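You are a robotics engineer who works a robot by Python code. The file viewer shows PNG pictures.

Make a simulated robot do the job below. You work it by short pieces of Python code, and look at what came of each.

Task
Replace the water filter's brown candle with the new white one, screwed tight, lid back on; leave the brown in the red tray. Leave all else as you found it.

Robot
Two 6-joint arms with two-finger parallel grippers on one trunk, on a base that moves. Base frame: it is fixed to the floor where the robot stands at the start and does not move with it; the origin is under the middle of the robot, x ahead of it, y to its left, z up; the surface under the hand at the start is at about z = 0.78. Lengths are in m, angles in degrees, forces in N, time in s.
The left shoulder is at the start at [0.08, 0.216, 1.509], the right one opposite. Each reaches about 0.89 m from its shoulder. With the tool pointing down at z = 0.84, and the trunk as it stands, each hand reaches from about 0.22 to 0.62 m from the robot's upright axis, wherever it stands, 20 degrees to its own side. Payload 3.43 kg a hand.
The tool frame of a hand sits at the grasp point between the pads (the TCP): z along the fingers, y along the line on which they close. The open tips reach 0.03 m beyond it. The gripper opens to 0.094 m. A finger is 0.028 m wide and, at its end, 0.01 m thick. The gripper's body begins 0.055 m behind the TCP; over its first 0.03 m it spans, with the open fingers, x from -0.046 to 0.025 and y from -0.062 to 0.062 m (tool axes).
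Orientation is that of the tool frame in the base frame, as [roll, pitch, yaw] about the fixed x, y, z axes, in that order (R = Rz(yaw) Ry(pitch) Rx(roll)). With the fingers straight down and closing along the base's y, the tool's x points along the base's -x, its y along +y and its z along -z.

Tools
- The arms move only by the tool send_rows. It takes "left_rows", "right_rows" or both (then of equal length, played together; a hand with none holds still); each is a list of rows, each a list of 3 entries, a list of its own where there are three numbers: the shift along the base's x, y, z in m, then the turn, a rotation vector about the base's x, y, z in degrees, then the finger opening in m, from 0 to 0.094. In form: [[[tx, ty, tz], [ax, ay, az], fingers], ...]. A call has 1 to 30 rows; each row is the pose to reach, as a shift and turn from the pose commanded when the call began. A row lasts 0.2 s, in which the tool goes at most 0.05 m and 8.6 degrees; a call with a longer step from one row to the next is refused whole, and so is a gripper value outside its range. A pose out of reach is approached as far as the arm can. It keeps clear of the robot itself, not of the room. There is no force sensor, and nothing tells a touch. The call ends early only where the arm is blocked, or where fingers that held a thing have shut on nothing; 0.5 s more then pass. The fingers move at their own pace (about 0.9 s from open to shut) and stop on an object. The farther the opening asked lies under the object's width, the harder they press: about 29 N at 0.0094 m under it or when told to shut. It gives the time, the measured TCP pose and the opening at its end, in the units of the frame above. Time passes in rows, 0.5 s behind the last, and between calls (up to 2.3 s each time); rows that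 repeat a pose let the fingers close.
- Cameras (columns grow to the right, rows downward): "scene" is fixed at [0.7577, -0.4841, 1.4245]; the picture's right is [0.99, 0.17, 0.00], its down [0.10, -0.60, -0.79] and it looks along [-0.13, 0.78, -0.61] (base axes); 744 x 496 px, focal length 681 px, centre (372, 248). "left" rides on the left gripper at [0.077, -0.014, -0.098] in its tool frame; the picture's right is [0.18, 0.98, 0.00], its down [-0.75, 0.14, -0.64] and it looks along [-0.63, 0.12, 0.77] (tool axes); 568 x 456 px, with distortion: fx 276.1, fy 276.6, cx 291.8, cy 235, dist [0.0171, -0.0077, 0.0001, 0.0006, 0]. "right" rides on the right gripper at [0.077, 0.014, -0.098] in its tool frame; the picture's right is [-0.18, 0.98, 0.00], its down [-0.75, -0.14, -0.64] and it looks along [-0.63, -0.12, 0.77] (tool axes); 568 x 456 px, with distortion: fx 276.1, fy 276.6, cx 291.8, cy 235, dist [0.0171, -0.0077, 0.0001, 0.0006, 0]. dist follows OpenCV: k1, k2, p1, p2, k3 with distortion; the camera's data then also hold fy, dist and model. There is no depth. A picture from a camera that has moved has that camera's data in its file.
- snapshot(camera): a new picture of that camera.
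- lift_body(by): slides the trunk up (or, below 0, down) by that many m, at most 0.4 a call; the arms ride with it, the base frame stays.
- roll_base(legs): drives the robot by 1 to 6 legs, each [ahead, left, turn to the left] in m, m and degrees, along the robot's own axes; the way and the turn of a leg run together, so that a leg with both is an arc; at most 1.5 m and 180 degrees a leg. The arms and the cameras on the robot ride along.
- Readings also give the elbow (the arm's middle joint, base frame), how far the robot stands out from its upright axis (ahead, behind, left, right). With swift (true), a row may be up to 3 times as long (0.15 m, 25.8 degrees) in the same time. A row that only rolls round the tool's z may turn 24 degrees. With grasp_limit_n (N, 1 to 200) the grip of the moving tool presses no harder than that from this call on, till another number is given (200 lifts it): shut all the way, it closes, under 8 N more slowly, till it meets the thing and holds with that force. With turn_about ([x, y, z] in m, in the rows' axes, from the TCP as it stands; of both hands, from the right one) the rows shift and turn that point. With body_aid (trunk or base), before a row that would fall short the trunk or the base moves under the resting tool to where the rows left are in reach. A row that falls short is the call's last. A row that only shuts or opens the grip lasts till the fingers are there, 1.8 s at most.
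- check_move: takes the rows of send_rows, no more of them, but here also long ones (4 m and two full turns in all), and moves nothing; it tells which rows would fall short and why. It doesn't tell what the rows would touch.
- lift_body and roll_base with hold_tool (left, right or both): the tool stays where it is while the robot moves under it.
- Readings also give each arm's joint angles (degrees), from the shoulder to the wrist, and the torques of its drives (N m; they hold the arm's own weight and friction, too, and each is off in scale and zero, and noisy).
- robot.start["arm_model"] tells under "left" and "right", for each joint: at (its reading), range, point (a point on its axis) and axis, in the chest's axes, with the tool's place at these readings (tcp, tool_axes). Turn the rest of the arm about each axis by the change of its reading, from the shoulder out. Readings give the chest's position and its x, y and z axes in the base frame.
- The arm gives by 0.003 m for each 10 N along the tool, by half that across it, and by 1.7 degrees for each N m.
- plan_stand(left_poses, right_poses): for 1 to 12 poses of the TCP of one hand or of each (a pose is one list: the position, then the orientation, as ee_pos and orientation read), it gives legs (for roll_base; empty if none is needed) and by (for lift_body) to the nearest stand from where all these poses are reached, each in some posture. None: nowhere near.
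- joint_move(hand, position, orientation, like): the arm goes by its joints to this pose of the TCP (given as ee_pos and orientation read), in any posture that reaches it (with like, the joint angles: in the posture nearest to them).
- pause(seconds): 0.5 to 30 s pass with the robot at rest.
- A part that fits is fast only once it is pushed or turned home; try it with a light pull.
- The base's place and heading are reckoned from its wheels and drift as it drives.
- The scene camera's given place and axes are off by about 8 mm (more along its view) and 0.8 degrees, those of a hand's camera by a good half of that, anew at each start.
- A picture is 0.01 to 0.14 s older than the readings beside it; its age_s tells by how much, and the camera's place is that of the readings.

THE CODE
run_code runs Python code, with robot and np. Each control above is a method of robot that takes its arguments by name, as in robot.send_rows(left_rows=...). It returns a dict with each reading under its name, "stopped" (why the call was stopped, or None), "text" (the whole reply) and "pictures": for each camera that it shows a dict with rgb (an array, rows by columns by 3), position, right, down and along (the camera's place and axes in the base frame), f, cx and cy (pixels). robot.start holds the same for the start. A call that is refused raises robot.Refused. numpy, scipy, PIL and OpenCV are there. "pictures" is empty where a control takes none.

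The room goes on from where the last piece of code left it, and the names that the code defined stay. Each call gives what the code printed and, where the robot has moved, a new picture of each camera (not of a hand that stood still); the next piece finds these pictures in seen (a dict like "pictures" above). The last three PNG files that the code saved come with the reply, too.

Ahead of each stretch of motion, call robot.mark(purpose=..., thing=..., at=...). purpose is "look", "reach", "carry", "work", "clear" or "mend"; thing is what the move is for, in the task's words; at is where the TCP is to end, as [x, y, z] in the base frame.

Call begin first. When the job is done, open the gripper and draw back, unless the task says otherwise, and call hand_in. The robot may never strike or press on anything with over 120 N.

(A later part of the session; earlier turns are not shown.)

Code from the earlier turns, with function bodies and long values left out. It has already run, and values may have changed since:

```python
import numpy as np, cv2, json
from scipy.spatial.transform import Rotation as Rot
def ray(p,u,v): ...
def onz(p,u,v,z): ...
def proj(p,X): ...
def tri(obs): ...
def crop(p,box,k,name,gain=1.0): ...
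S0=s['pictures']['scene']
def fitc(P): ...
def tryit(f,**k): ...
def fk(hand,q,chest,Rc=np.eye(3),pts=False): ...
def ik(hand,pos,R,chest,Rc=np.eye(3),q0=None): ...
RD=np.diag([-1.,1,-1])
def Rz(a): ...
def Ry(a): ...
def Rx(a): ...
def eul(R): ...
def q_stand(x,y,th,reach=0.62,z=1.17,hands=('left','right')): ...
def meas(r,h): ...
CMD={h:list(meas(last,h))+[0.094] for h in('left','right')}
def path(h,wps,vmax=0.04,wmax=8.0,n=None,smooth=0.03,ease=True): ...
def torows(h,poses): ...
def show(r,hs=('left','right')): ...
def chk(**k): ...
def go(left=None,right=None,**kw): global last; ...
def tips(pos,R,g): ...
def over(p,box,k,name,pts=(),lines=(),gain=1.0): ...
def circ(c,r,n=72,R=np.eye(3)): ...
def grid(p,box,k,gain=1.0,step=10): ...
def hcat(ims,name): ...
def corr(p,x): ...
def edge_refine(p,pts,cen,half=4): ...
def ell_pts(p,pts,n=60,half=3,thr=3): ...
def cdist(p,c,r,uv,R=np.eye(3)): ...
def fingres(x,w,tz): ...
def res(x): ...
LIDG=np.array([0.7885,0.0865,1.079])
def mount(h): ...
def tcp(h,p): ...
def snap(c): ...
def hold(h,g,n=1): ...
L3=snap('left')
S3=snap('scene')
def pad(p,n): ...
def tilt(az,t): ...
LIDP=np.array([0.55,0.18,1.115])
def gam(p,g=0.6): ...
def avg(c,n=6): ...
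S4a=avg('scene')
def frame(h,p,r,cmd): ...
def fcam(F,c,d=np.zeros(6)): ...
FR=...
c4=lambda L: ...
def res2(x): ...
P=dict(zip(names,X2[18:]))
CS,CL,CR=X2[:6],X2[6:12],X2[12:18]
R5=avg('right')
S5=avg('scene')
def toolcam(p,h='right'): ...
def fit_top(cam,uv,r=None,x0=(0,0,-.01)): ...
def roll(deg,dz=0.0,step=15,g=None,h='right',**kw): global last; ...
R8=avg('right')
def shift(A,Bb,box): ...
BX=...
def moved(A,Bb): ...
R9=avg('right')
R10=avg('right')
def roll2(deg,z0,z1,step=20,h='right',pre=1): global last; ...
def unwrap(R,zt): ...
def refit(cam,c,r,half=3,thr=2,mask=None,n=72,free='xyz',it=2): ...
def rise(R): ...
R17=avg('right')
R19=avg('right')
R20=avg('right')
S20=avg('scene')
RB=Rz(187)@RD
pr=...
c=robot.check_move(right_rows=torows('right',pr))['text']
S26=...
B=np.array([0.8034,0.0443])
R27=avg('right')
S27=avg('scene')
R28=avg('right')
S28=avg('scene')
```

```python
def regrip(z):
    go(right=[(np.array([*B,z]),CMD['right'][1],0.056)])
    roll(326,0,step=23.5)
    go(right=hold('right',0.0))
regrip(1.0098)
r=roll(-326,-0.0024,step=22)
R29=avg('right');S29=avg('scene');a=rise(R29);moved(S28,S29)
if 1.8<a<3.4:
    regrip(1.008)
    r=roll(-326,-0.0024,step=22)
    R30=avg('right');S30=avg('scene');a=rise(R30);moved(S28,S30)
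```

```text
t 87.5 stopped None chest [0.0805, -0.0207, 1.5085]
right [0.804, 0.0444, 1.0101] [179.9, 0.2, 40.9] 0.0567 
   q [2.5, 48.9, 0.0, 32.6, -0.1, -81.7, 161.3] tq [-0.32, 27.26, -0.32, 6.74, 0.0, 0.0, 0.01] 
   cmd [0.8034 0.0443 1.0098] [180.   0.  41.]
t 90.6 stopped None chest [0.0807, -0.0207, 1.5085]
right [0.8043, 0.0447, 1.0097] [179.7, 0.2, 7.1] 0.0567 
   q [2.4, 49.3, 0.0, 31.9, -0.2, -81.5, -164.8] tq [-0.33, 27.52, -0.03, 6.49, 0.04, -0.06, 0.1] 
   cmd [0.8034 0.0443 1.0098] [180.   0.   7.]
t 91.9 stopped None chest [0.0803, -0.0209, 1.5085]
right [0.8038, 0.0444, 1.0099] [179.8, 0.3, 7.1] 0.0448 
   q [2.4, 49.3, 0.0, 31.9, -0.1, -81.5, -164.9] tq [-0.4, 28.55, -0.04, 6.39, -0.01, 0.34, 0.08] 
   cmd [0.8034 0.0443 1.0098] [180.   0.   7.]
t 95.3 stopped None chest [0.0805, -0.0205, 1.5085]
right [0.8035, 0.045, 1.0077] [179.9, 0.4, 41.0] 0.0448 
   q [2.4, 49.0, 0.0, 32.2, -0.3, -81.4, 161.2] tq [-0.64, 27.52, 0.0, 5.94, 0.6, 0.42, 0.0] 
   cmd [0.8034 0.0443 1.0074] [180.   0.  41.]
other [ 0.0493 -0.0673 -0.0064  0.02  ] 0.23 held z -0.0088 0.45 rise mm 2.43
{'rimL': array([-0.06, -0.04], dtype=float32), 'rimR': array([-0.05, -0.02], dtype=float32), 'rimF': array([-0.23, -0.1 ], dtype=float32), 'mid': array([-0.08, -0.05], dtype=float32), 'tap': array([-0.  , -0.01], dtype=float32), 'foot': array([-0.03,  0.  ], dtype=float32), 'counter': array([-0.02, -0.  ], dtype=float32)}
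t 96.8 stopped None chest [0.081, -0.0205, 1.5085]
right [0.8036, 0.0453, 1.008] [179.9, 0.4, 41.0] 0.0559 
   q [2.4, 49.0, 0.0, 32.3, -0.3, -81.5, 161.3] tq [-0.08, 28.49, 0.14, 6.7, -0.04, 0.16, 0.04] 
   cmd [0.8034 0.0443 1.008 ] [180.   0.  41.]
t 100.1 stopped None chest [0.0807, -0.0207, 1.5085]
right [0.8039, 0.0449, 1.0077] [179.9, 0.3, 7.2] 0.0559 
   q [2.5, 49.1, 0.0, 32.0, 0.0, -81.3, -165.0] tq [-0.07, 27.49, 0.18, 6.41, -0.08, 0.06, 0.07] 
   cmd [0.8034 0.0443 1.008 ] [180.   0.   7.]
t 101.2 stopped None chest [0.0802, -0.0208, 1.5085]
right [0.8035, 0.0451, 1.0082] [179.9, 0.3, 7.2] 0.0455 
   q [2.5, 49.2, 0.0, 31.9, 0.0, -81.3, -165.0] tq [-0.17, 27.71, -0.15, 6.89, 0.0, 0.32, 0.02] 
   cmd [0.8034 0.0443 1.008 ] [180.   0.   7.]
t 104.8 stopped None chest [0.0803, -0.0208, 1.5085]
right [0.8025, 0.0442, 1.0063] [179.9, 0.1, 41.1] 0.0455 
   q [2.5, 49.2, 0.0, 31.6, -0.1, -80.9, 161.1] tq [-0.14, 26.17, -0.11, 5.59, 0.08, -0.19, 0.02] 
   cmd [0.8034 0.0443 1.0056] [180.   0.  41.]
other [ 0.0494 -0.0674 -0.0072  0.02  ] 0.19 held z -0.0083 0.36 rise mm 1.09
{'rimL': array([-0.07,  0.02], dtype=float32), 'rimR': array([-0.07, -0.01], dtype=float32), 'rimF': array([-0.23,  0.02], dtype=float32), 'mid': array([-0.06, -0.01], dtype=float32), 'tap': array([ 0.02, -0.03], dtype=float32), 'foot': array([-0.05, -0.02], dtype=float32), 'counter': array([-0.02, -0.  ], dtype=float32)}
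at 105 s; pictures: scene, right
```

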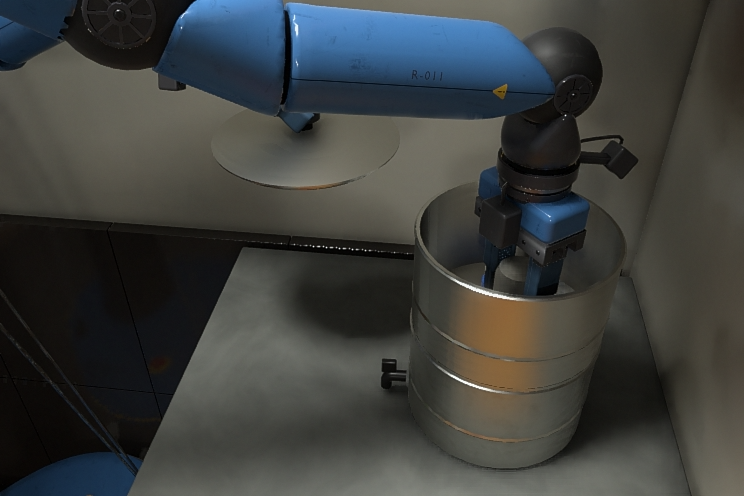

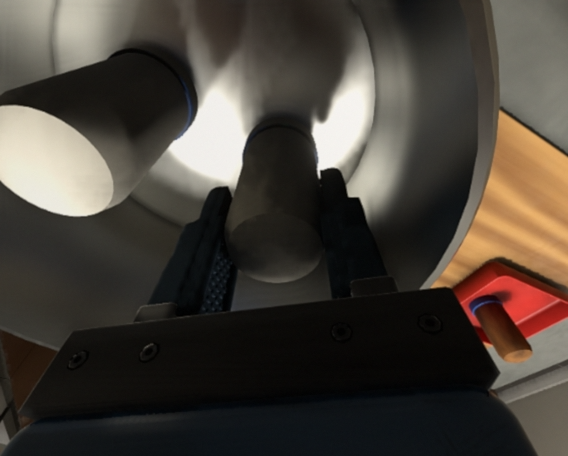

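```python
regrip(1.0063)
r=roll(-260,-0.0019,step=22)
R31=avg('right');S31=avg('scene');moved(S30,S31)
if abs(r['right_joint torques'][6])<0.25:
    r=roll(-66,-0.0004,step=14)
    R32=avg('right');S32=avg('scene');a=rise(R32);moved(S30,S32)
```

```text
t 105.6 stopped None chest [0.0816, -0.0198, 1.508]
right [0.8039, 0.0445, 1.005] [180.0, 0.2, 41.1] 0.0557 
   q [2.5, 49.3, 0.0, 31.2, -0.1, -80.7, 161.1] tq [-0.38, 28.47, 0.12, 6.49, 0.0, -0.02, 0.01] 
   cmd [0.8034 0.0443 1.0063] [180.   0.  41.]
t 108.7 stopped None chest [0.0811, -0.0199, 1.508]
right [0.8017, 0.0449, 1.0062] [179.7, 0.2, 7.0] 0.0557 
   q [2.4, 49.2, 0.0, 31.5, -0.2, -80.9, -164.8] tq [-0.34, 27.82, -0.09, 6.53, 0.03, 0.01, 0.12] 
   cmd [0.8034 0.0443 1.0063] [180.   0.   7.]
t 110.0 stopped None chest [0.0812, -0.02, 1.508]
right [0.8034, 0.0453, 1.0075] [179.7, 0.2, 7.0] 0.0448 
   q [2.4, 49.1, 0.0, 31.7, -0.2, -81.1, -164.7] tq [-0.86, 25.97, -0.27, 5.89, 0.18, -0.45, 0.04] 
   cmd [0.8034 0.0443 1.0063] [180.   0.   7.]
t 112.9 stopped None chest [0.0795, -0.0201, 1.5092]
right [0.8037, 0.0449, 1.0061] [179.8, 0.2, 106.9] 0.0448 
   q [2.5, 49.1, 0.0, 31.5, -0.2, -80.3, 95.3] tq [-0.62, 25.01, 0.01, 4.87, 0.24, -0.37, 0.07] 
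   cmd [0.8034 0.0443 1.0044] [180.   0. 107.]
{'rimL': array([-0.16,  0.09], dtype=float32), 'rimR': array([-0.46, -0.39], dtype=float32), 'rimF': array([-0.76, -0.08], dtype=float32), 'mid': array([-0.11,  0.02], dtype=float32), 'tap': array([-0.04, -0.  ], dtype=float32), 'foot': array([-0.05,  0.  ], dtype=float32), 'counter': array([0.01, 0.  ], dtype=float32)}
t 114.3 stopped None chest [0.0797, -0.0216, 1.5082]
right [0.8032, 0.0451, 1.0058] [179.7, 0.2, 40.9] 0.0448 
   q [2.5, 49.3, 0.0, 31.1, -0.3, -80.5, 161.3] tq [-0.11, 24.74, 0.03, 5.89, 0.26, 0.32, 0.05] 
   cmd [0.8034 0.0443 1.004 ] [180.   0.  41.]
other [ 0.0493 -0.0673 -0.009   0.02  ] 0.22 held z -0.0081 0.31 rise mm -0.85
{'rimL': array([-0.16,  0.04], dtype=float32), 'rimR': array([-0.11,  0.06], dtype=float32), 'rimF': array([-0.5 , -0.05], dtype=float32), 'mid': array([-0.11,  0.01], dtype=float32), 'tap': array([-0.03, -0.01], dtype=float32), 'foot': array([-0.06, -0.01], dtype=float32), 'counter': array([0.02, 0.  ], dtype=float32)}
at 114 s; pictures: scene
```

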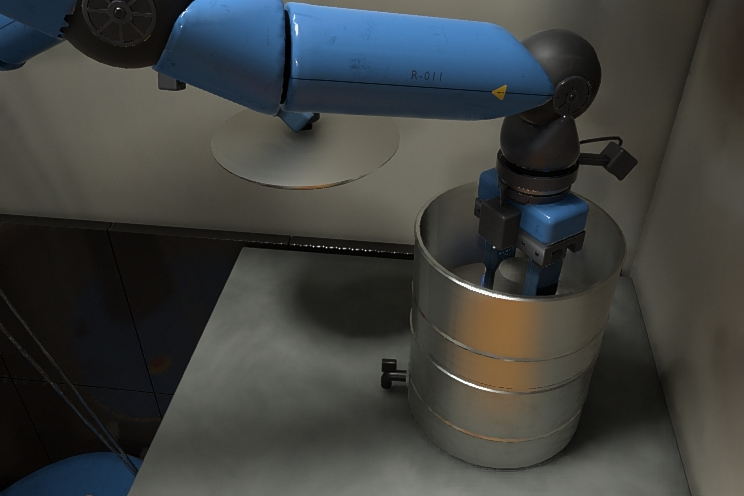

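```python
go(right=[(np.array([*B,1.0048]),CMD['right'][1],0.056)])
roll(258,0,step=23.5)
go(right=hold('right',0.0))
S33=avg('scene',3)
tot=0
for d in [80]+[15]*11:
    r=roll(-d,-0.002*d/360,step=20 if d>20 else 7.5);tot+=d
    Sx=avg('scene',3);sh=[shift(S33,Sx,BX[k]) for k in('rimL','tap','foot')]
    lag=np.degrees(Rot.from_matrix(meas(r,'right')[1]@CMD['right'][1].T).as_rotvec()[2])
    print('>>',tot,'J7',r['right_joint torques'][6],'lag',round(lag,2),sh)
    if r['stopped'] or abs(r['right_joint torques'][6])>0.25 or abs(lag)>0.8 or max(np.abs(x).max() for x in sh)>1.5: break
R34=avg('right');S34=avg('scene')
```

```text
t 115.3 stopped None chest [0.0802, -0.022, 1.5082]
right [0.8023, 0.045, 1.0047] [179.7, 0.2, 40.9] 0.0557 
   q [2.4, 49.0, 0.0, 31.6, -0.3, -80.7, 161.4] tq [-0.47, 27.92, -0.07, 6.57, -0.02, 0.02, 0.05] 
   cmd [0.8034 0.0443 1.0048] [180.   0.  41.]
t 118.1 stopped None chest [0.0793, -0.0213, 1.5077]
right [0.8026, 0.0451, 1.0048] [179.8, 0.3, -61.0] 0.0557 
   q [2.6, 49.2, 0.0, 31.3, 0.2, -80.7, -97.0] tq [-0.64, 27.9, -0.09, 6.26, -0.07, 0.07, 0.11] 
   cmd [0.8034 0.0443 1.0048] [180.   0. -61.]
t 119.6 stopped None chest [0.0808, -0.0214, 1.5082]
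right [0.8032, 0.0443, 1.0043] [179.8, 0.3, -61.0] 0.0453 
   q [2.6, 49.3, 0.0, 31.1, 0.2, -80.6, -97.0] tq [-0.61, 27.83, 0.09, 6.39, 0.09, -0.39, 0.02] 
   cmd [0.8034 0.0443 1.0048] [180.   0. -61.]
t 120.9 stopped None chest [0.0809, -0.0215, 1.5082]
right [0.8028, 0.0443, 1.0039] [179.8, 0.2, -141.1] 0.0453 
   q [2.6, 48.6, 0.0, 32.4, 0.2, -80.8, -16.9] tq [-1.1, 27.4, -0.4, 6.84, 0.3, -0.32, 0.08] 
   cmd [0.8034 0.0443 1.0044] [-180.    0. -141.]
>> 80 J7 0.08 lag -0.1 [array([-0.16,  0.07], dtype=float32), array([-0.01,  0.  ], dtype=float32), array([ 0.07, -0.02], dtype=float32)]
t 121.6 stopped None chest [0.0809, -0.0214, 1.5082]
right [0.8027, 0.0444, 1.0038] [179.8, 0.3, -156.0] 0.0453 
   q [2.6, 48.4, 0.0, 32.7, 0.2, -80.8, -1.8] tq [-1.27, 27.39, -0.21, 6.61, 0.45, -0.29, 0.07] 
   cmd [0.8034 0.0443 1.0043] [-180.    0. -156.]
>> 95 J7 0.07 lag 0.0 [array([-0.15,  0.01], dtype=float32), array([ 0.02, -0.01], dtype=float32), array([ 0.07, -0.01], dtype=float32)]
t 122.3 stopped None chest [0.0808, -0.0213, 1.5082]
right [0.8031, 0.0447, 1.0041] [179.8, 0.3, -171.3] 0.0453 
   q [2.5, 48.3, 0.0, 32.9, 0.1, -80.9, 13.3] tq [-0.94, 27.47, -0.12, 5.96, 0.3, -0.31, 0.07] 
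   cmd [0.8034 0.0443 1.0042] [-180.    0. -171.]
>> 110 J7 0.07 lag -0.3 [array([-0.2 , -0.11], dtype=float32), array([-0.02, -0.01], dtype=float32), array([ 0.  , -0.01], dtype=float32)]
t 123.0 stopped None chest [0.0808, -0.0214, 1.5082]
right [0.8031, 0.0448, 1.004] [179.8, 0.2, 174.1] 0.0453 
   q [2.5, 48.3, 0.0, 33.0, 0.1, -80.9, 28.1] tq [-0.58, 27.53, -0.32, 6.11, 0.16, -0.43, 0.14] 
   cmd [0.8034 0.0443 1.0041] [180.   0. 174.]
>> 125 J7 0.14 lag 0.1 [array([-0.22, -0.06], dtype=float32), array([-0.  ,  0.01], dtype=float32), array([ 0.02, -0.02], dtype=float32)]
t 123.9 stopped None chest [0.0797, -0.0208, 1.5077]
right [0.8018, 0.0441, 1.0048] [179.9, 0.2, 159.5] 0.0453 
   q [2.4, 48.2, 0.0, 33.0, 0.0, -81.0, 42.7] tq [-0.35, 28.91, -0.25, 7.26, -0.1, 0.17, 0.28] 
   cmd [0.8034 0.0443 1.004 ] [180.   0. 159.]
>> 140 J7 0.28 lag 0.5 [array([1.05, 0.01], dtype=float32), array([ 0.08, -0.04], dtype=float32), array([ 0.  , -0.03], dtype=float32)]
at 124 s; pictures: scene, right
```

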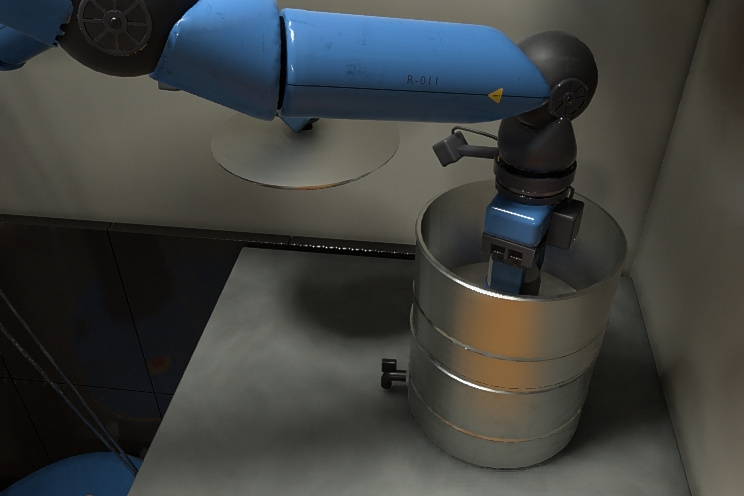

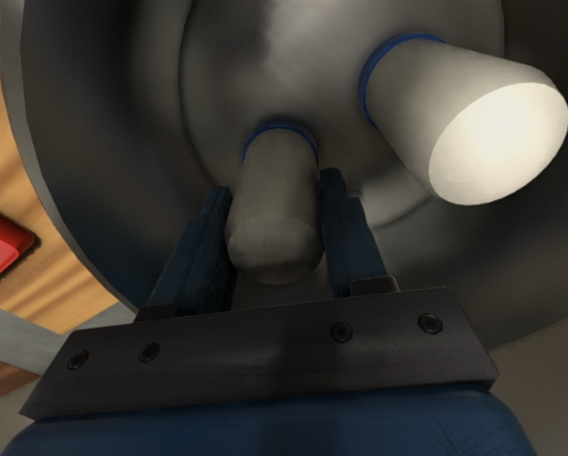

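```python
def state(R,r=None):
    t=toolcam(gam(R,.9));p_,R_=tcp('right',R)
    g0=R_.T@(np.array([P['gx']+.003,P['gy'],P['tz2']])-p_)
    a=refit(t,g0,.02,half=9,thr=5,it=3)
    b=refit(t,[-.001,0,-.008],.02,half=4,thr=1,mask=lambda Q:Q[:,1]>268,free='z')
    w=R_@a[0][:3];print('other in tool',a[0][:3],a[1],'rel',np.degrees(np.arctan2(a[0][1],a[0][0]+.0006)).round(2),'world az',np.degrees(np.arctan2(*(R_@(a[0][:3]+[.0006,0,0]))[1::-1])).round(2),'rise',round((a[0][2]-b[0][2])*1000,2),'tcp',p_)
for R in(R5,R8,R9,R10,R27,R32,R34):state(R)
moved(S5,S34)
```

```text
other in tool [ 0.0496 -0.0669 -0.0096] 0.21 rel -53.13 world az 94.2 rise -1.31 tcp [0.8033 0.0431 1.0063]
other in tool [ 0.0031 -0.0838 -0.0083] 0.15 rel -87.45 world az 94.53 rise 0.58 tcp [0.8041 0.0442 1.0061]
other in tool [ 0.0494 -0.0672 -0.0065] 0.23 rel -53.36 world az 94.24 rise 0.51 tcp [0.8029 0.0435 1.0074]
other in tool [ 0.0046  0.0835 -0.0051] 0.14 rel 86.42 world az 94.43 rise 1.84 tcp [0.8035 0.0433 1.0096]
other in tool [ 0.0028 -0.0838 -0.0013] 0.17 rel -87.69 world az 94.47 rise 6.15 tcp [0.8042 0.0432 1.0114]
other in tool [ 0.0493 -0.0675 -0.0088] 0.21 rel -53.55 world az 94.42 rise -0.66 tcp [0.8049 0.0434 1.0052]
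other in tool [ 0.0293  0.0781 -0.0089] 0.18 rel 69.04 world az 90.56 rise 0.25 tcp [0.8029 0.0441 1.0048]
{'rimL': array([ 1.16, -0.1 ], dtype=float32), 'rimR': array([ 0.93, -0.27], dtype=float32), 'rimF': array([2.01, 0.05], dtype=float32), 'mid': array([ 0.19, -0.01], dtype=float32), 'tap': array([-0.03, -0.07], dtype=float32), 'foot': array([-0.14, -0.04], dtype=float32), 'counter': array([0.  , 0.01], dtype=float32)}
at 124 s; pictures: none, as the robot has not moved
```

```python
r=roll2(-3,1.0005,1.0005,step=1.5)
R35=avg('right');S35=avg('scene');state(R35);moved(S5,S35);print(shift(R34,R35,(420,70,568,215)))
```

```text
t 124.7 stopped None chest [0.079, -0.0212, 1.5077]
right [0.8017, 0.0443, 1.0047] [-179.9, 0.1, 157.2] 0.0453 
   q [2.4, 48.9, 0.0, 31.4, -0.2, -80.3, 45.2] tq [-0.22, 26.33, 0.02, 6.14, 0.02, 0.49, 0.54] 
   cmd [0.8034 0.0443 1.0005] [180.   0. 156.]
other in tool [ 0.0314  0.0773 -0.0093] 0.15 rel 67.49 world az 89.73 rise -0.4 tcp [0.8013 0.0446 1.004 ]
{'rimL': array([ 1.45, -0.13], dtype=float32), 'rimR': array([ 1.07, -0.35], dtype=float32), 'rimF': array([3.07, 0.2 ], dtype=float32), 'mid': array([ 0.37, -0.18], dtype=float32), 'tap': array([ 0.21, -0.4 ], dtype=float32), 'foot': array([ 0.11, -0.19], dtype=float32), 'counter': array([0.02, 0.02], dtype=float32)}
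[ 1.28 -4.97]
at 125 s; pictures: scene
```

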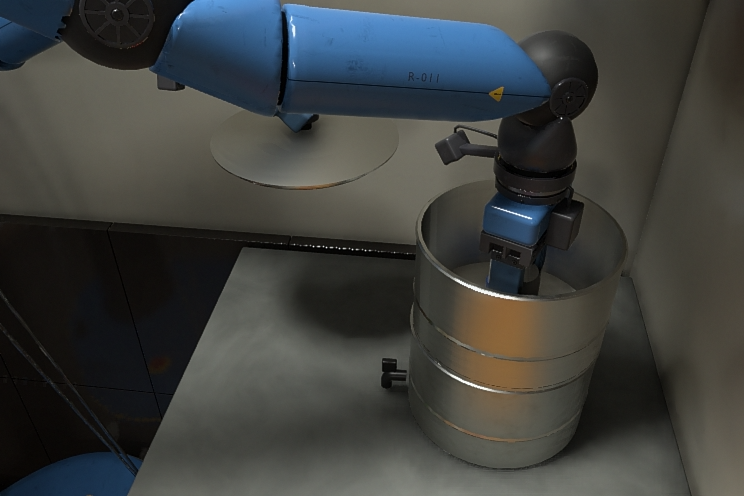

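```python
r=roll2(-4,0.999,0.999,step=2,pre=0)
R36=avg('right');S36=avg('scene');state(R36);moved(S5,S36);print(shift(R35,R36,(420,70,568,215)))
hcat([grid(gam(R,.7),(210,105,345,295),4,step=50) for R in(R34,R35,R36)],'a.png')
print('candle top texture shift',shift(R34,R36,(250,150,305,210)))
```

```text
t 125.6 stopped None chest [0.0776, -0.021, 1.5095]
right [0.802, 0.0442, 1.0044] [179.9, 0.3, 152.8] 0.0452 
   q [2.4, 49.3, 0.0, 30.5, -0.2, -79.7, 49.5] tq [-0.32, 22.9, -0.22, 5.05, 0.41, 0.81, 0.51] 
   cmd [0.8034 0.0443 0.999 ] [180.   0. 152.]
other in tool [ 0.039   0.0736 -0.0116] 0.71 rel 61.68 world az 91.17 rise -2.73 tcp [0.8033 0.0441 1.0038]
{'rimL': array([ 1.53, -0.12], dtype=float32), 'rimR': array([ 1.05, -0.51], dtype=float32), 'rimF': array([3.42, 0.25], dtype=float32), 'mid': array([ 0.37, -0.25], dtype=float32), 'tap': array([ 0.26, -0.51], dtype=float32), 'foot': array([ 0.17, -0.24], dtype=float32), 'counter': array([-0.01,  0.02], dtype=float32)}
[ -2.82 -12.85]
candle top texture shift [ 7.9  15.76]
at 126 s; pictures: scene, right, a.png
```

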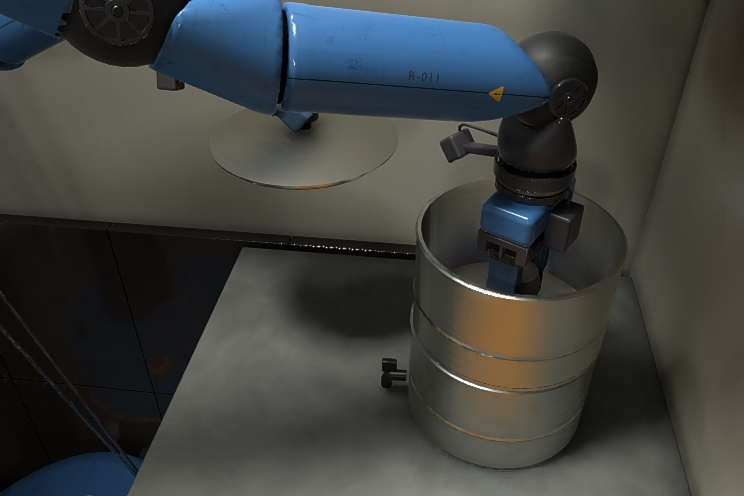

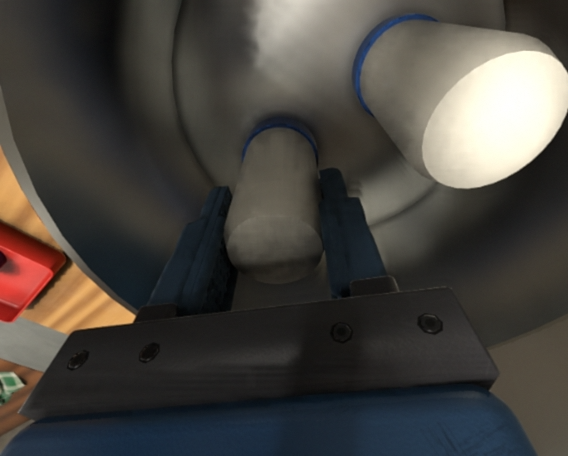

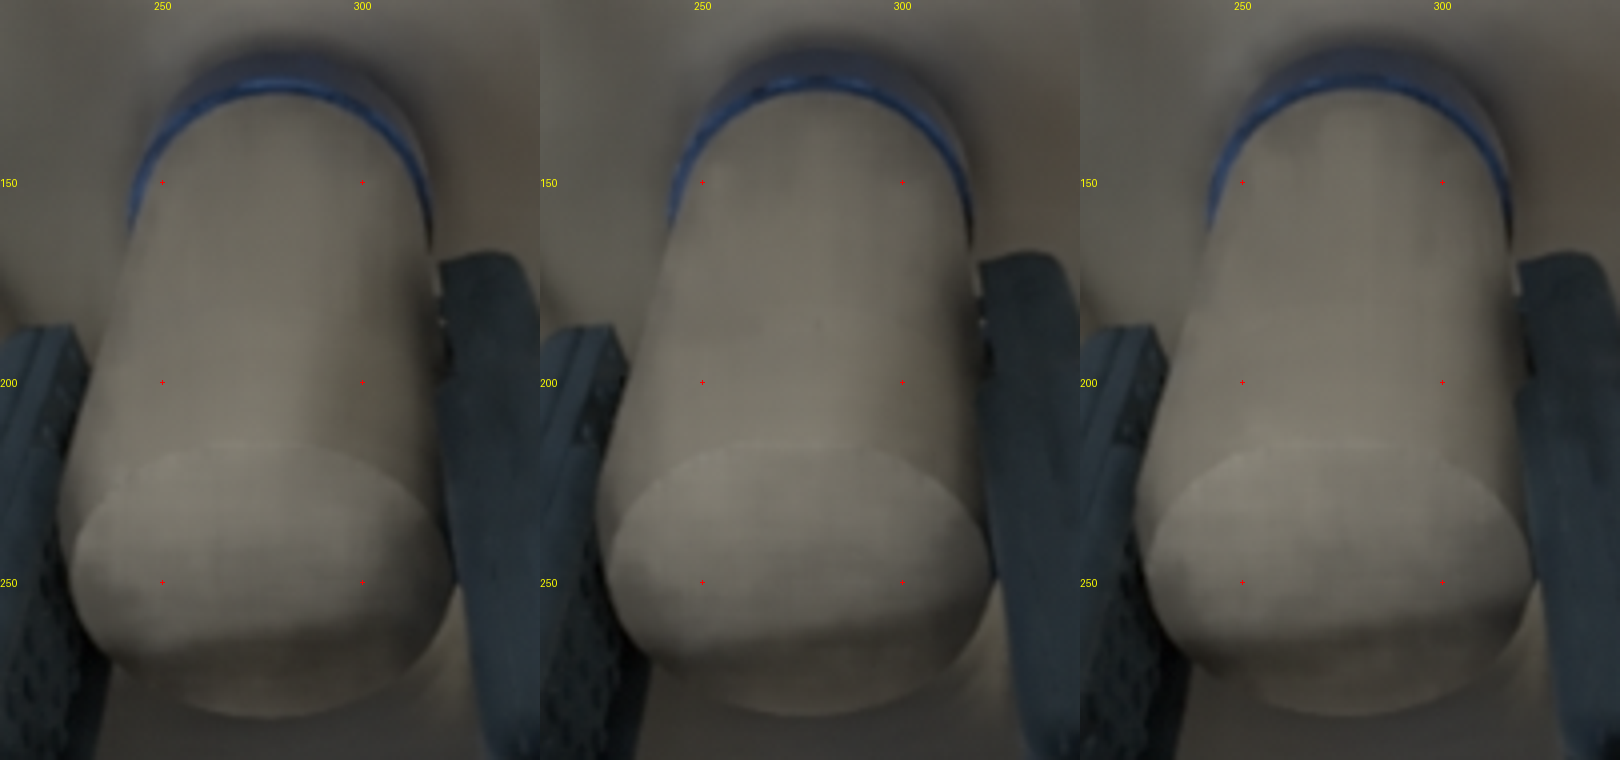

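```python
RR=[R36]
for i in range(4):
    r=roll(-10,0,step=3.4)
    Sx=avg('scene',3);sh=[shift(S5,Sx,BX[k]) for k in('rimL','tap','foot')];RR.append(avg('right',12))
    lag=np.degrees(Rot.from_matrix(meas(r,'right')[1]@CMD['right'][1].T).as_rotvec()[2])
    print('>>',i,'J7',r['right_joint torques'][6],'lag',round(lag,2),sh);state(RR[-1])
    if r['stopped'] or abs(r['right_joint torques'][6])>0.75 or max(np.abs(x).max() for x in sh[1:])>1.5 or np.abs(sh[0]).max()>3: break
hcat([grid(gam(R,.7),(220,105,335,295),3,step=50) for R in RR],'a.png')
hcat([unwrap(R,-.0085) for R in [R34]+RR],'b.png')
```

```text
t 126.5 stopped None chest [0.0785, -0.0203, 1.5075]
right [0.8013, 0.0461, 1.0023] [-179.9, 0.4, 143.2] 0.0449 
   q [2.3, 49.3, 0.0, 30.4, -0.3, -79.6, 59.1] tq [1.26, 25.07, -0.31, 4.53, -0.42, 0.78, 0.72] 
   cmd [0.8034 0.0443 0.999 ] [180.   0. 142.]
>> 0 J7 0.72 lag 1.2 [array([ 4.38, -0.6 ], dtype=float32), array([ 2.78, -3.32], dtype=float32), array([ 2.45, -0.71], dtype=float32)]
other in tool [ 0.0525  0.0612 -0.0115] 0.84 rel 49.05 world az 94.23 rise -1.82 tcp [0.8021 0.0455 1.0044]
at 126 s; pictures: scene, right, a.png, b.png
```

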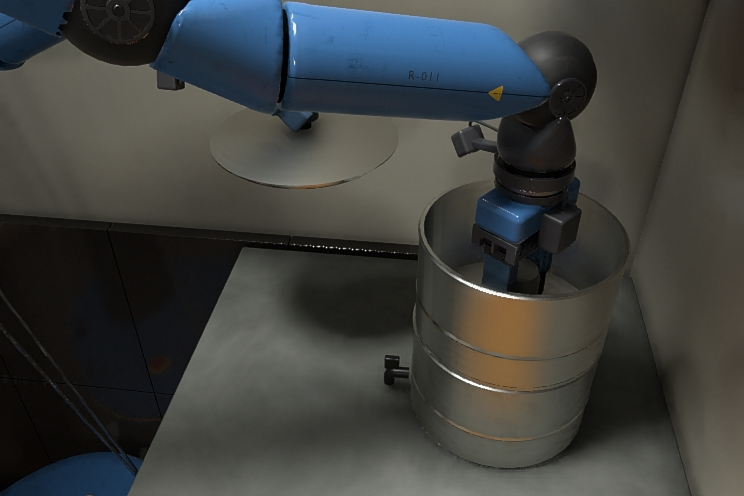

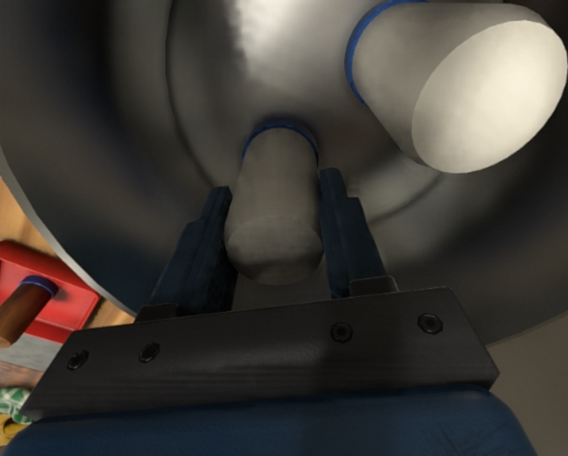

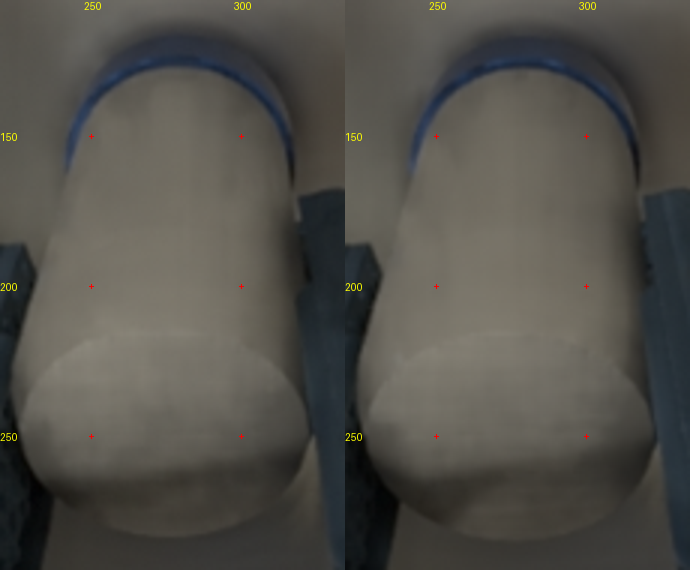

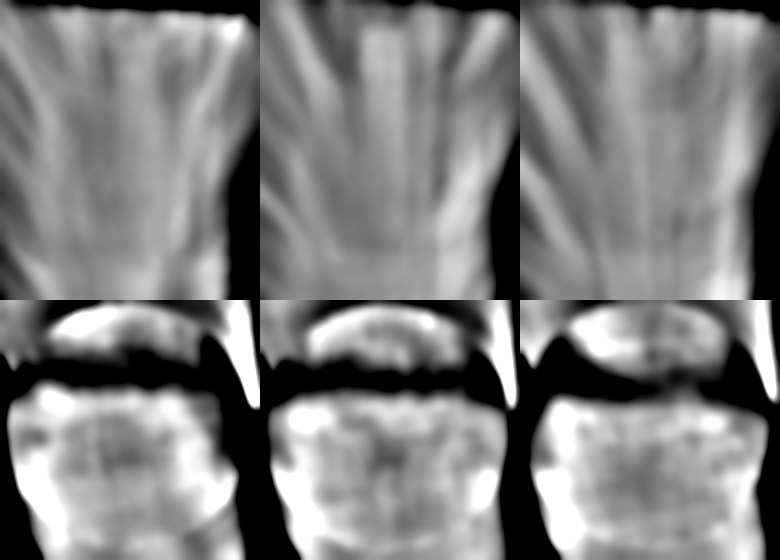

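```python
R37=RR[-1];S37=Sx
def fit_other(R,pts):
    t=toolcam(gam(R,.9));p_,R_=tcp('right',R)
    g0=R_.T@(np.array([P['gx']+.003,P['gy'],P['tz2']])-p_)
    if pts is not None: g0=fit_top(t,pts,.02,g0)[0]
    a=refit(t,g0,.02,half=3,thr=5,it=3)
    print('other',a[0][:3],a[1],'dist',np.hypot(*a[0][:2]).round(4),'rel',np.degrees(np.arctan2(a[0][1],a[0][0]+.0006)).round(2),'world az',np.degrees(np.arctan2(*(R_@(a[0][:3]+[.0006,0,0]))[1::-1])).round(2))
    b=refit(t,[-.001,0,-.0088],.02,half=2,thr=.7,it=3);print('   held top',b[:2],len(b[2]))
    b=refit(t,[-.001,0,.078],.023,half=2,thr=3,it=3,free='xy',mask=lambda Q:Q[:,1]<150);print('   ring',b[:2])
fit_other(R34,None);fit_other(R35,None)
fit_other(R36,[(422,150),(440,105),(480,68),(530,51),(565,68),(555,135),(500,180),(465,188),(432,176)])
fit_other(R37,[(412,125),(430,75),(470,38),(520,20),(560,38),(566,80),(530,135),(460,173),(425,160)])
```

```text
other [ 0.0327  0.0761 -0.0118] 0.64 dist 0.0828 rel 66.37 world az 93.24
   held top (array([-0.0011, -0.0002, -0.0091,  0.02  ]), 0.46) 69
   ring (array([-0.0016, -0.0008,  0.078 ,  0.023 ]), 0.19)
other [ 0.0333  0.0761 -0.0115] 0.86 dist 0.083 rel 65.99 world az 91.25
   held top (array([-0.0008, -0.0004, -0.009 ,  0.02  ]), 0.46) 67
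   ring (array([-0.0012, -0.0007,  0.078 ,  0.023 ]), 0.16)
other [ 0.0374  0.0748 -0.0096] 0.15 dist 0.0837 rel 63.09 world az 89.75
   held top (array([-0.0006, -0.0004, -0.0092,  0.02  ]), 0.46) 71
   ring (array([-0.0009, -0.0007,  0.078 ,  0.023 ]), 0.19)
other [ 0.0444  0.0708 -0.0102] 0.16 dist 0.0835 rel 57.56 world az 85.72
   held top (array([-0.0008, -0.0003, -0.0097,  0.02  ]), 0.45) 66
   ring (array([-0.0012, -0.0008,  0.078 ,  0.023 ]), 0.21)
at 126 s; pictures: none, as the robot has not moved
```

```python
robot.mark(purpose="clear",thing="new white candle",at=[0.802,0.045,1.095])
p_=np.array([0.802,0.0452,1.0035]);R_=Rz(1.2)@CMD['right'][1]
r=go(right=[(p_,R_,0.057)])
r=go(right=path('right',[([0.802,0.0452,1.095],None,None)],vmax=0.028))
R38=avg('right');S38=avg('scene');r38=r;moved(S4a,S38);moved(S5,S38)
grid(gam(S38,.7),(400,150,650,480),4,step=50).save('a.png')
```

```text
t 128.1 stopped None chest [0.0801, -0.0207, 1.5093]
right [0.8015, 0.0459, 1.0027] [180.0, 0.3, 143.2] 0.0569 
   q [2.2, 48.5, 0.0, 32.3, -0.3, -80.6, 59.2] tq [-0.07, 28.54, -0.19, 6.69, 0.03, 0.0, 0.03] 
   cmd [0.802  0.0452 1.0035] [-180.     0.   143.2]
t 129.5 stopped None chest [0.0801, -0.0208, 1.5093]
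right [0.8014, 0.0454, 1.0942] [-179.9, 0.4, 143.2] 0.0569 
   q [2.2, 45.4, 0.0, 54.7, -0.3, -99.9, 59.2] tq [-0.62, 28.02, -0.34, 6.48, 0.03, -0.03, 0.1] 
   cmd [0.802  0.0452 1.095 ] [-180.     0.   143.2]
{'rimL': array([ 4.5 , -0.97], dtype=float32), 'rimR': array([ 4.31, -0.07], dtype=float32), 'rimF': array([ 5.49, -0.76], dtype=float32), 'mid': array([ 3.47, -0.59], dtype=float32), 'tap': array([ 2.8 , -3.42], dtype=float32), 'foot': array([ 2.7, -0.6], dtype=float32), 'counter': array([-0., -0.], dtype=float32)}
{'rimL': array([ 4.43, -0.68], dtype=float32), 'rimR': array([ 2.61, -2.13], dtype=float32), 'rimF': array([ 5.4 , -0.75], dtype=float32), 'mid': array([ 2.78, -0.86], dtype=float32), 'tap': array([ 2.9, -3.4], dtype=float32), 'foot': array([ 2.56, -0.71], dtype=float32), 'counter': array([0.01, 0.01], dtype=float32)}
at 129 s; pictures: scene, right, a.png
```

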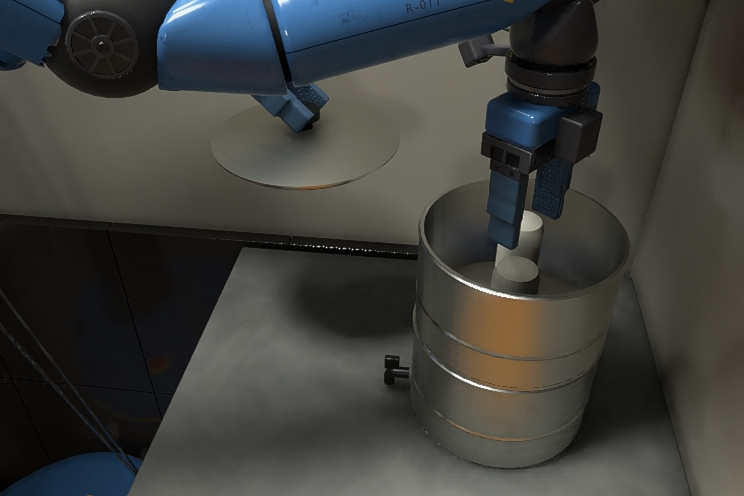

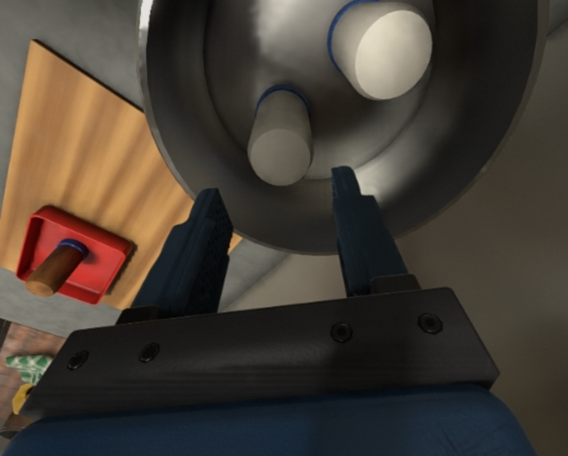

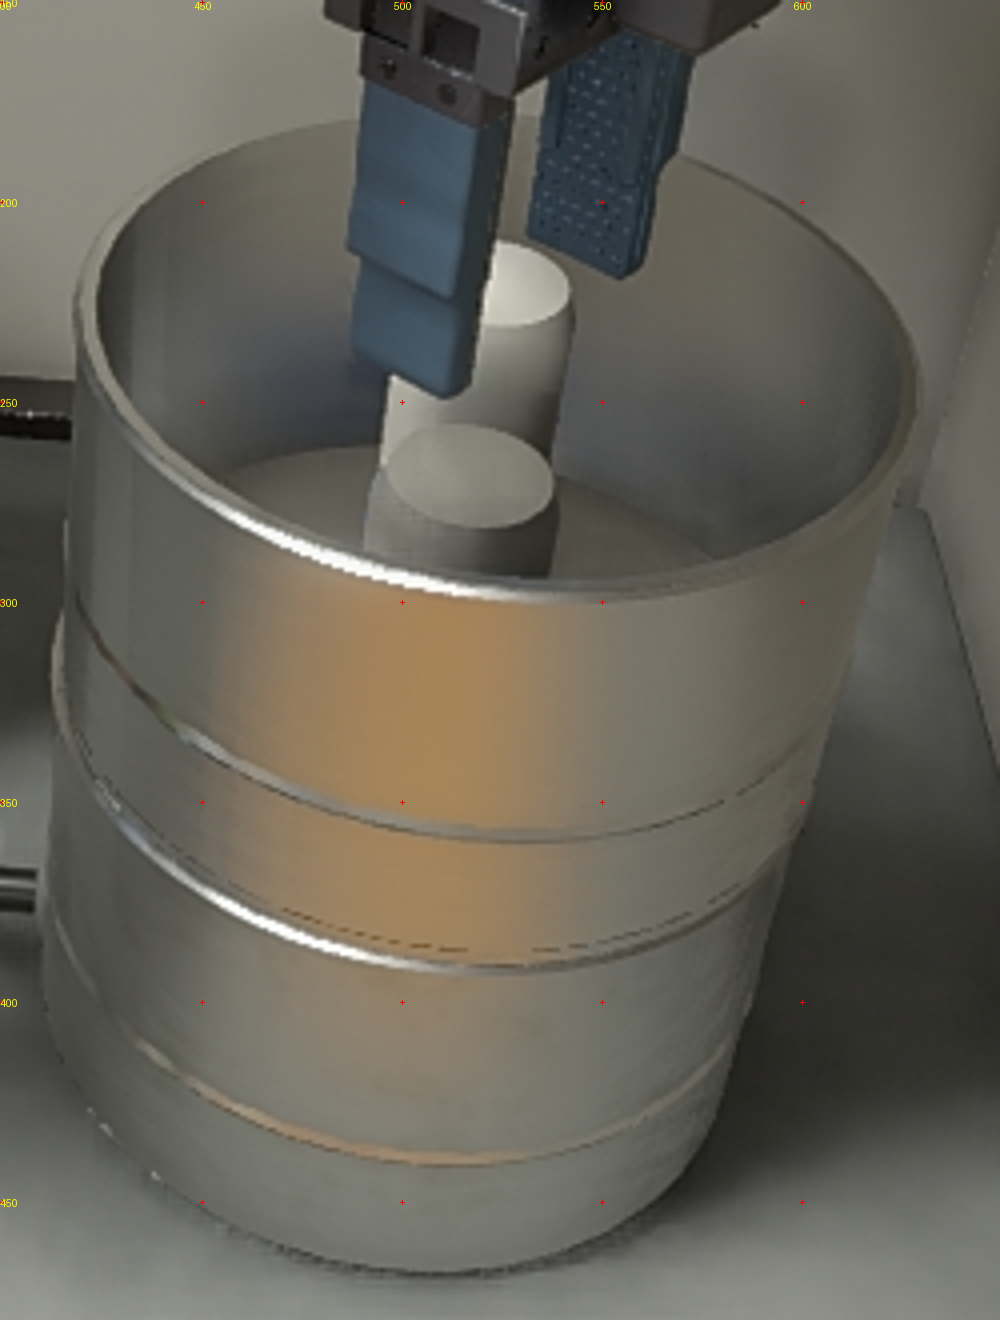

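```python
out=[]
for Sx,g0,b0,mk in((S4a,[.7963,.1271],[.8031,.044],lambda Q:(Q[:,1]<224)),(S38,[.8075,.128],[.8015,.0455],lambda Q:Q[:,0]>524)):
    c=corr(Sx,CS)
    g=refit(c,g0+[1.0145],.02,half=3,thr=3,free='xy',mask=mk,it=3);b=refit(c,b0+[1.0145],.02,half=3,thr=2,free='xy',it=3)
    print(g[:2],b[:2]);out.append((g[0][:2]+b[0][:2])/2)
print(out,out[1]-out[0])
FR['R38']=frame('right',R38,r38,CMD['right'][0]);c38=fcam(FR['R38'],CR)[0]
print(refit(gam(c38),[.8075,.128,1.0145],.02,half=4,thr=3,it=3)[:2],refit(gam(c38),[.8015,.0455,1.0145],.02,half=4,thr=1.5,it=3)[:2])
L39=avg('left');hcat([grid(gam(L3),(0,0,568,260),2,step=40)],'a.png');hcat([grid(gam(L39),(0,0,568,260),2,step=40)],'b.png')
pl_,Rl_=tcp('left',L39);print(pl_,eul(Rl_),tcp('left',L3)[0],eul(tcp('left',L3)[1]))
c=corr(S38,CS);l0=np.array([.8,.0847,1.0337])+LIDP-LIDG
print(l0,refit(c,l0,.104,half=3,thr=4,it=3,mask=lambda Q:(Q[:,1]>125))[:2])
print(refit(corr(S3,CS),[.8,.0847,1.0337],.104,half=2,thr=4,it=3,free='xy',mask=lambda Q:(Q[:,1]<0.12*(Q[:,0]-414)+232)&((Q[:,0]<435)|(Q[:,0]>560)))[:2],refit(corr(S0,CS),[.8,.0847,1.0337],.104,half=2,thr=4,it=3,free='xy',mask=lambda Q:(Q[:,1]<0.12*(Q[:,0]-414)+232)&((Q[:,0]<435)|(Q[:,0]>560)))[:2])
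```

```text
(array([0.7961, 0.1266, 1.0145, 0.02  ]), 0.23) (array([0.8032, 0.044 , 1.0145, 0.02  ]), 0.12)
(array([0.8067, 0.1291, 1.0145, 0.02  ]), 0.11) (array([0.8007, 0.0463, 1.0145, 0.02  ]), 0.4)
[array([0.7996, 0.0853]), array([0.8037, 0.0877])] [0.0041 0.0024]
(array([0.8083, 0.1285, 1.0137, 0.02  ]), 0.2) (array([0.8018, 0.045 , 1.0143, 0.02  ]), 0.43)
[0.5508 0.1819 1.1155] [np.float64(179.54583506946435), np.float64(49.97949089134718), np.float64(169.66680759241805)] [0.7883 0.0881 1.08  ] [np.float64(179.56899507862104), np.float64(50.15491822265556), np.float64(169.5806751863806)]
[0.5615 0.1782 1.0697] (array([0.5643, 0.1718, 1.0712, 0.104 ]), 0.57)
(array([0.7996, 0.0845, 1.0337, 0.104 ]), 0.33) (array([0.7998, 0.0847, 1.0337, 0.104 ]), 0.29)
at 129 s; pictures: a.png, b.png
```

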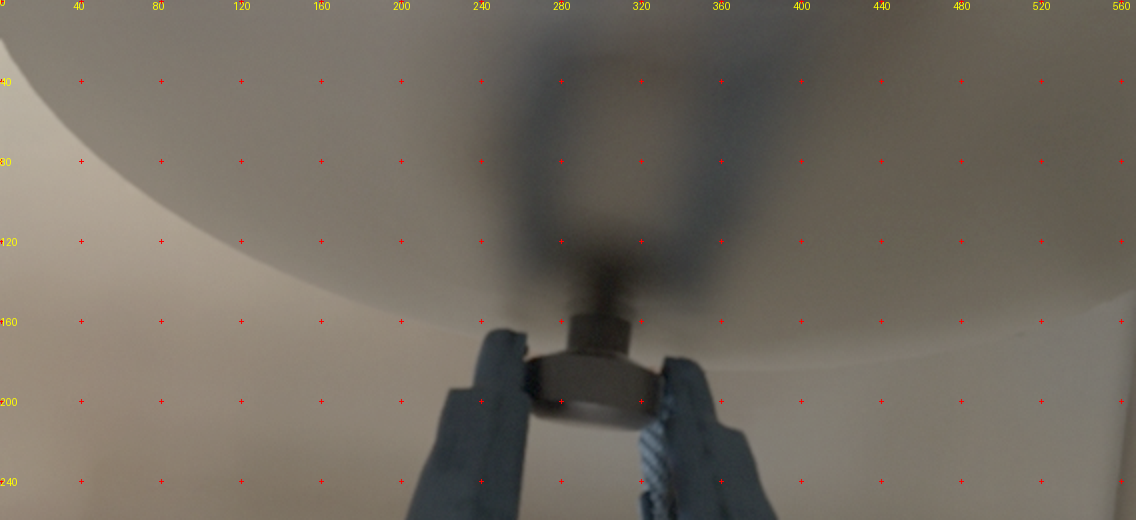

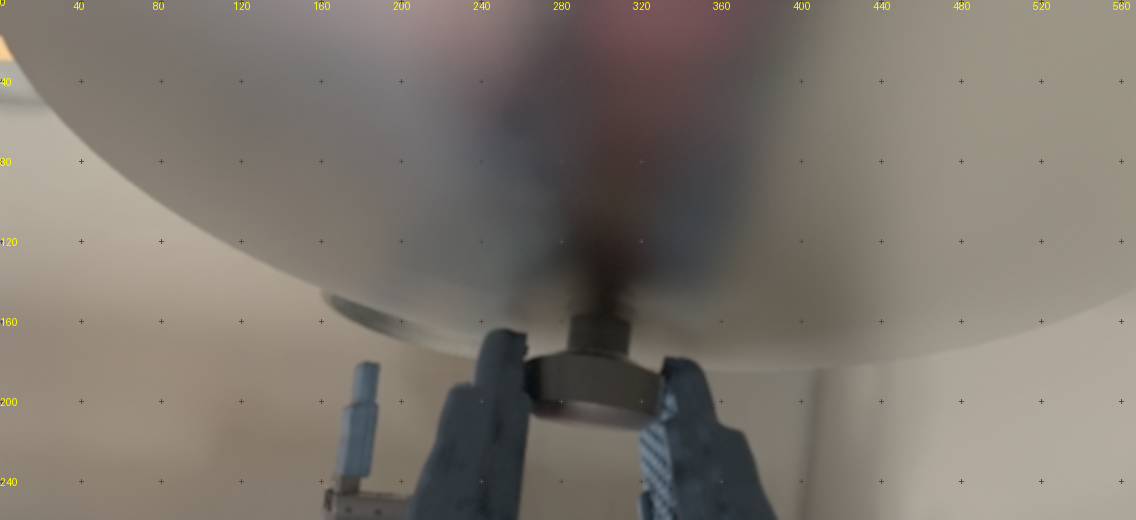

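```python
LT=LIDG+[0.0042,0.0023,0]
pr=path('right',[([0.79,-0.10,1.097],None,0.08),([0.70,-0.22,1.06],None,0.094)],vmax=0.04)
pl=hold('left',0.0,2)+path('left',[([LT[0],LT[1],1.118],None,None),(LT+[0,0,0.018],None,None)],vmax=0.034,smooth=0.015)
n=max(len(pr),len(pl));pr=pad(pr,n);pl=pad(pl,n)
for a,b in zip(pl,pr):print(a[0],b[0],round(np.hypot(*(a[0][:2]+[.011,-.002]-b[0][:2])),3))
c=robot.check_move(left_rows=torows('left',pl),right_rows=torows('right',pr))['text'];print(c)
if c.startswith('every row') and min(np.hypot(*(a[0][:2]+[.011,-.002]-b[0][:2])) for a,b in zip(pl,pr))>0.24:
    robot.mark(purpose="carry",thing="lid",at=list(LT))
    r=go(left=pl,right=pr)
    S40=avg('scene');L40=avg('left');print(tcp('left',L40)[0],eul(tcp('left',L40)[1]))
    c=corr(S40,CS);a=refit(c,[.804,.087,1.0517],.104,half=3,thr=4,it=3,free='xy',mask=lambda Q:(Q[:,1]<0.12*(Q[:,0]-414)+220)&((Q[:,0]<435)|(Q[:,0]>570)));print(a[:2])
    over(gam(c,.7),(400,140,660,320),5,'a.png',(),[circ([.804,.087,1.0517],.104),circ([.804,.087,1.0313],.1024)])
```

```text
[0.55  0.18  1.115] [0.8005 0.0275 1.0952] 0.283
[0.55  0.18  1.115] [ 0.7978 -0.006   1.0957] 0.3
[0.5637 0.1748 1.1152] [ 0.7945 -0.0453  1.0962] 0.31
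[0.5897 0.1651 1.1155] [ 0.7901 -0.0842  1.0962] 0.311
[0.6202 0.1536 1.1159] [ 0.7756 -0.1186  1.0911] 0.306
[0.6507 0.1422 1.1162] [ 0.7529 -0.1494  1.0818] 0.304
[0.6812 0.1307 1.1166] [ 0.7299 -0.1801  1.0723] 0.311
[0.7117 0.1192 1.117 ] [ 0.7104 -0.2062  1.0643] 0.324
[0.7422 0.1078 1.1174] [ 0.7  -0.22  1.06] 0.33
[0.7727 0.0963 1.1178] [ 0.7  -0.22  1.06] 0.325
[0.7912 0.0893 1.1101] [ 0.7  -0.22  1.06] 0.324
[0.7927 0.0888 1.097 ] [ 0.7  -0.22  1.06] 0.324
every row is in reach
t 132.3 stopped None chest [0.08, -0.0208, 1.5093]
left [0.7926, 0.0904, 1.0969] [179.6, 50.1, 169.8] 0.0327 
   q [-33.7, 40.5, 0.0, 51.2, 0.9, -41.6, -1.5] tq [-0.58, 22.71, -0.4, 8.95, 0.02, 1.31, 0.11] 
   cmd [0.7927 0.0888 1.097 ] [180.  50. 170.]
right [0.7, -0.22, 1.0605] [-179.8, 0.2, 143.4] 0.0925 
   q [29.0, 18.6, 0.0, 94.1, -0.2, -112.7, 32.2] tq [-0.4, 18.78, -0.33, 6.66, 0.05, -0.03, 0.05] 
   cmd [ 0.7  -0.22  1.06] [-180.     0.   143.2]
[0.7937 0.0914 1.0951] [np.float64(179.53538478400964), np.float64(50.01054702046671), np.float64(169.53381474578282)]
(array([0.8035, 0.0844, 1.0517, 0.104 ]), 0.12)
at 132 s; pictures: scene, right, left, a.png
```

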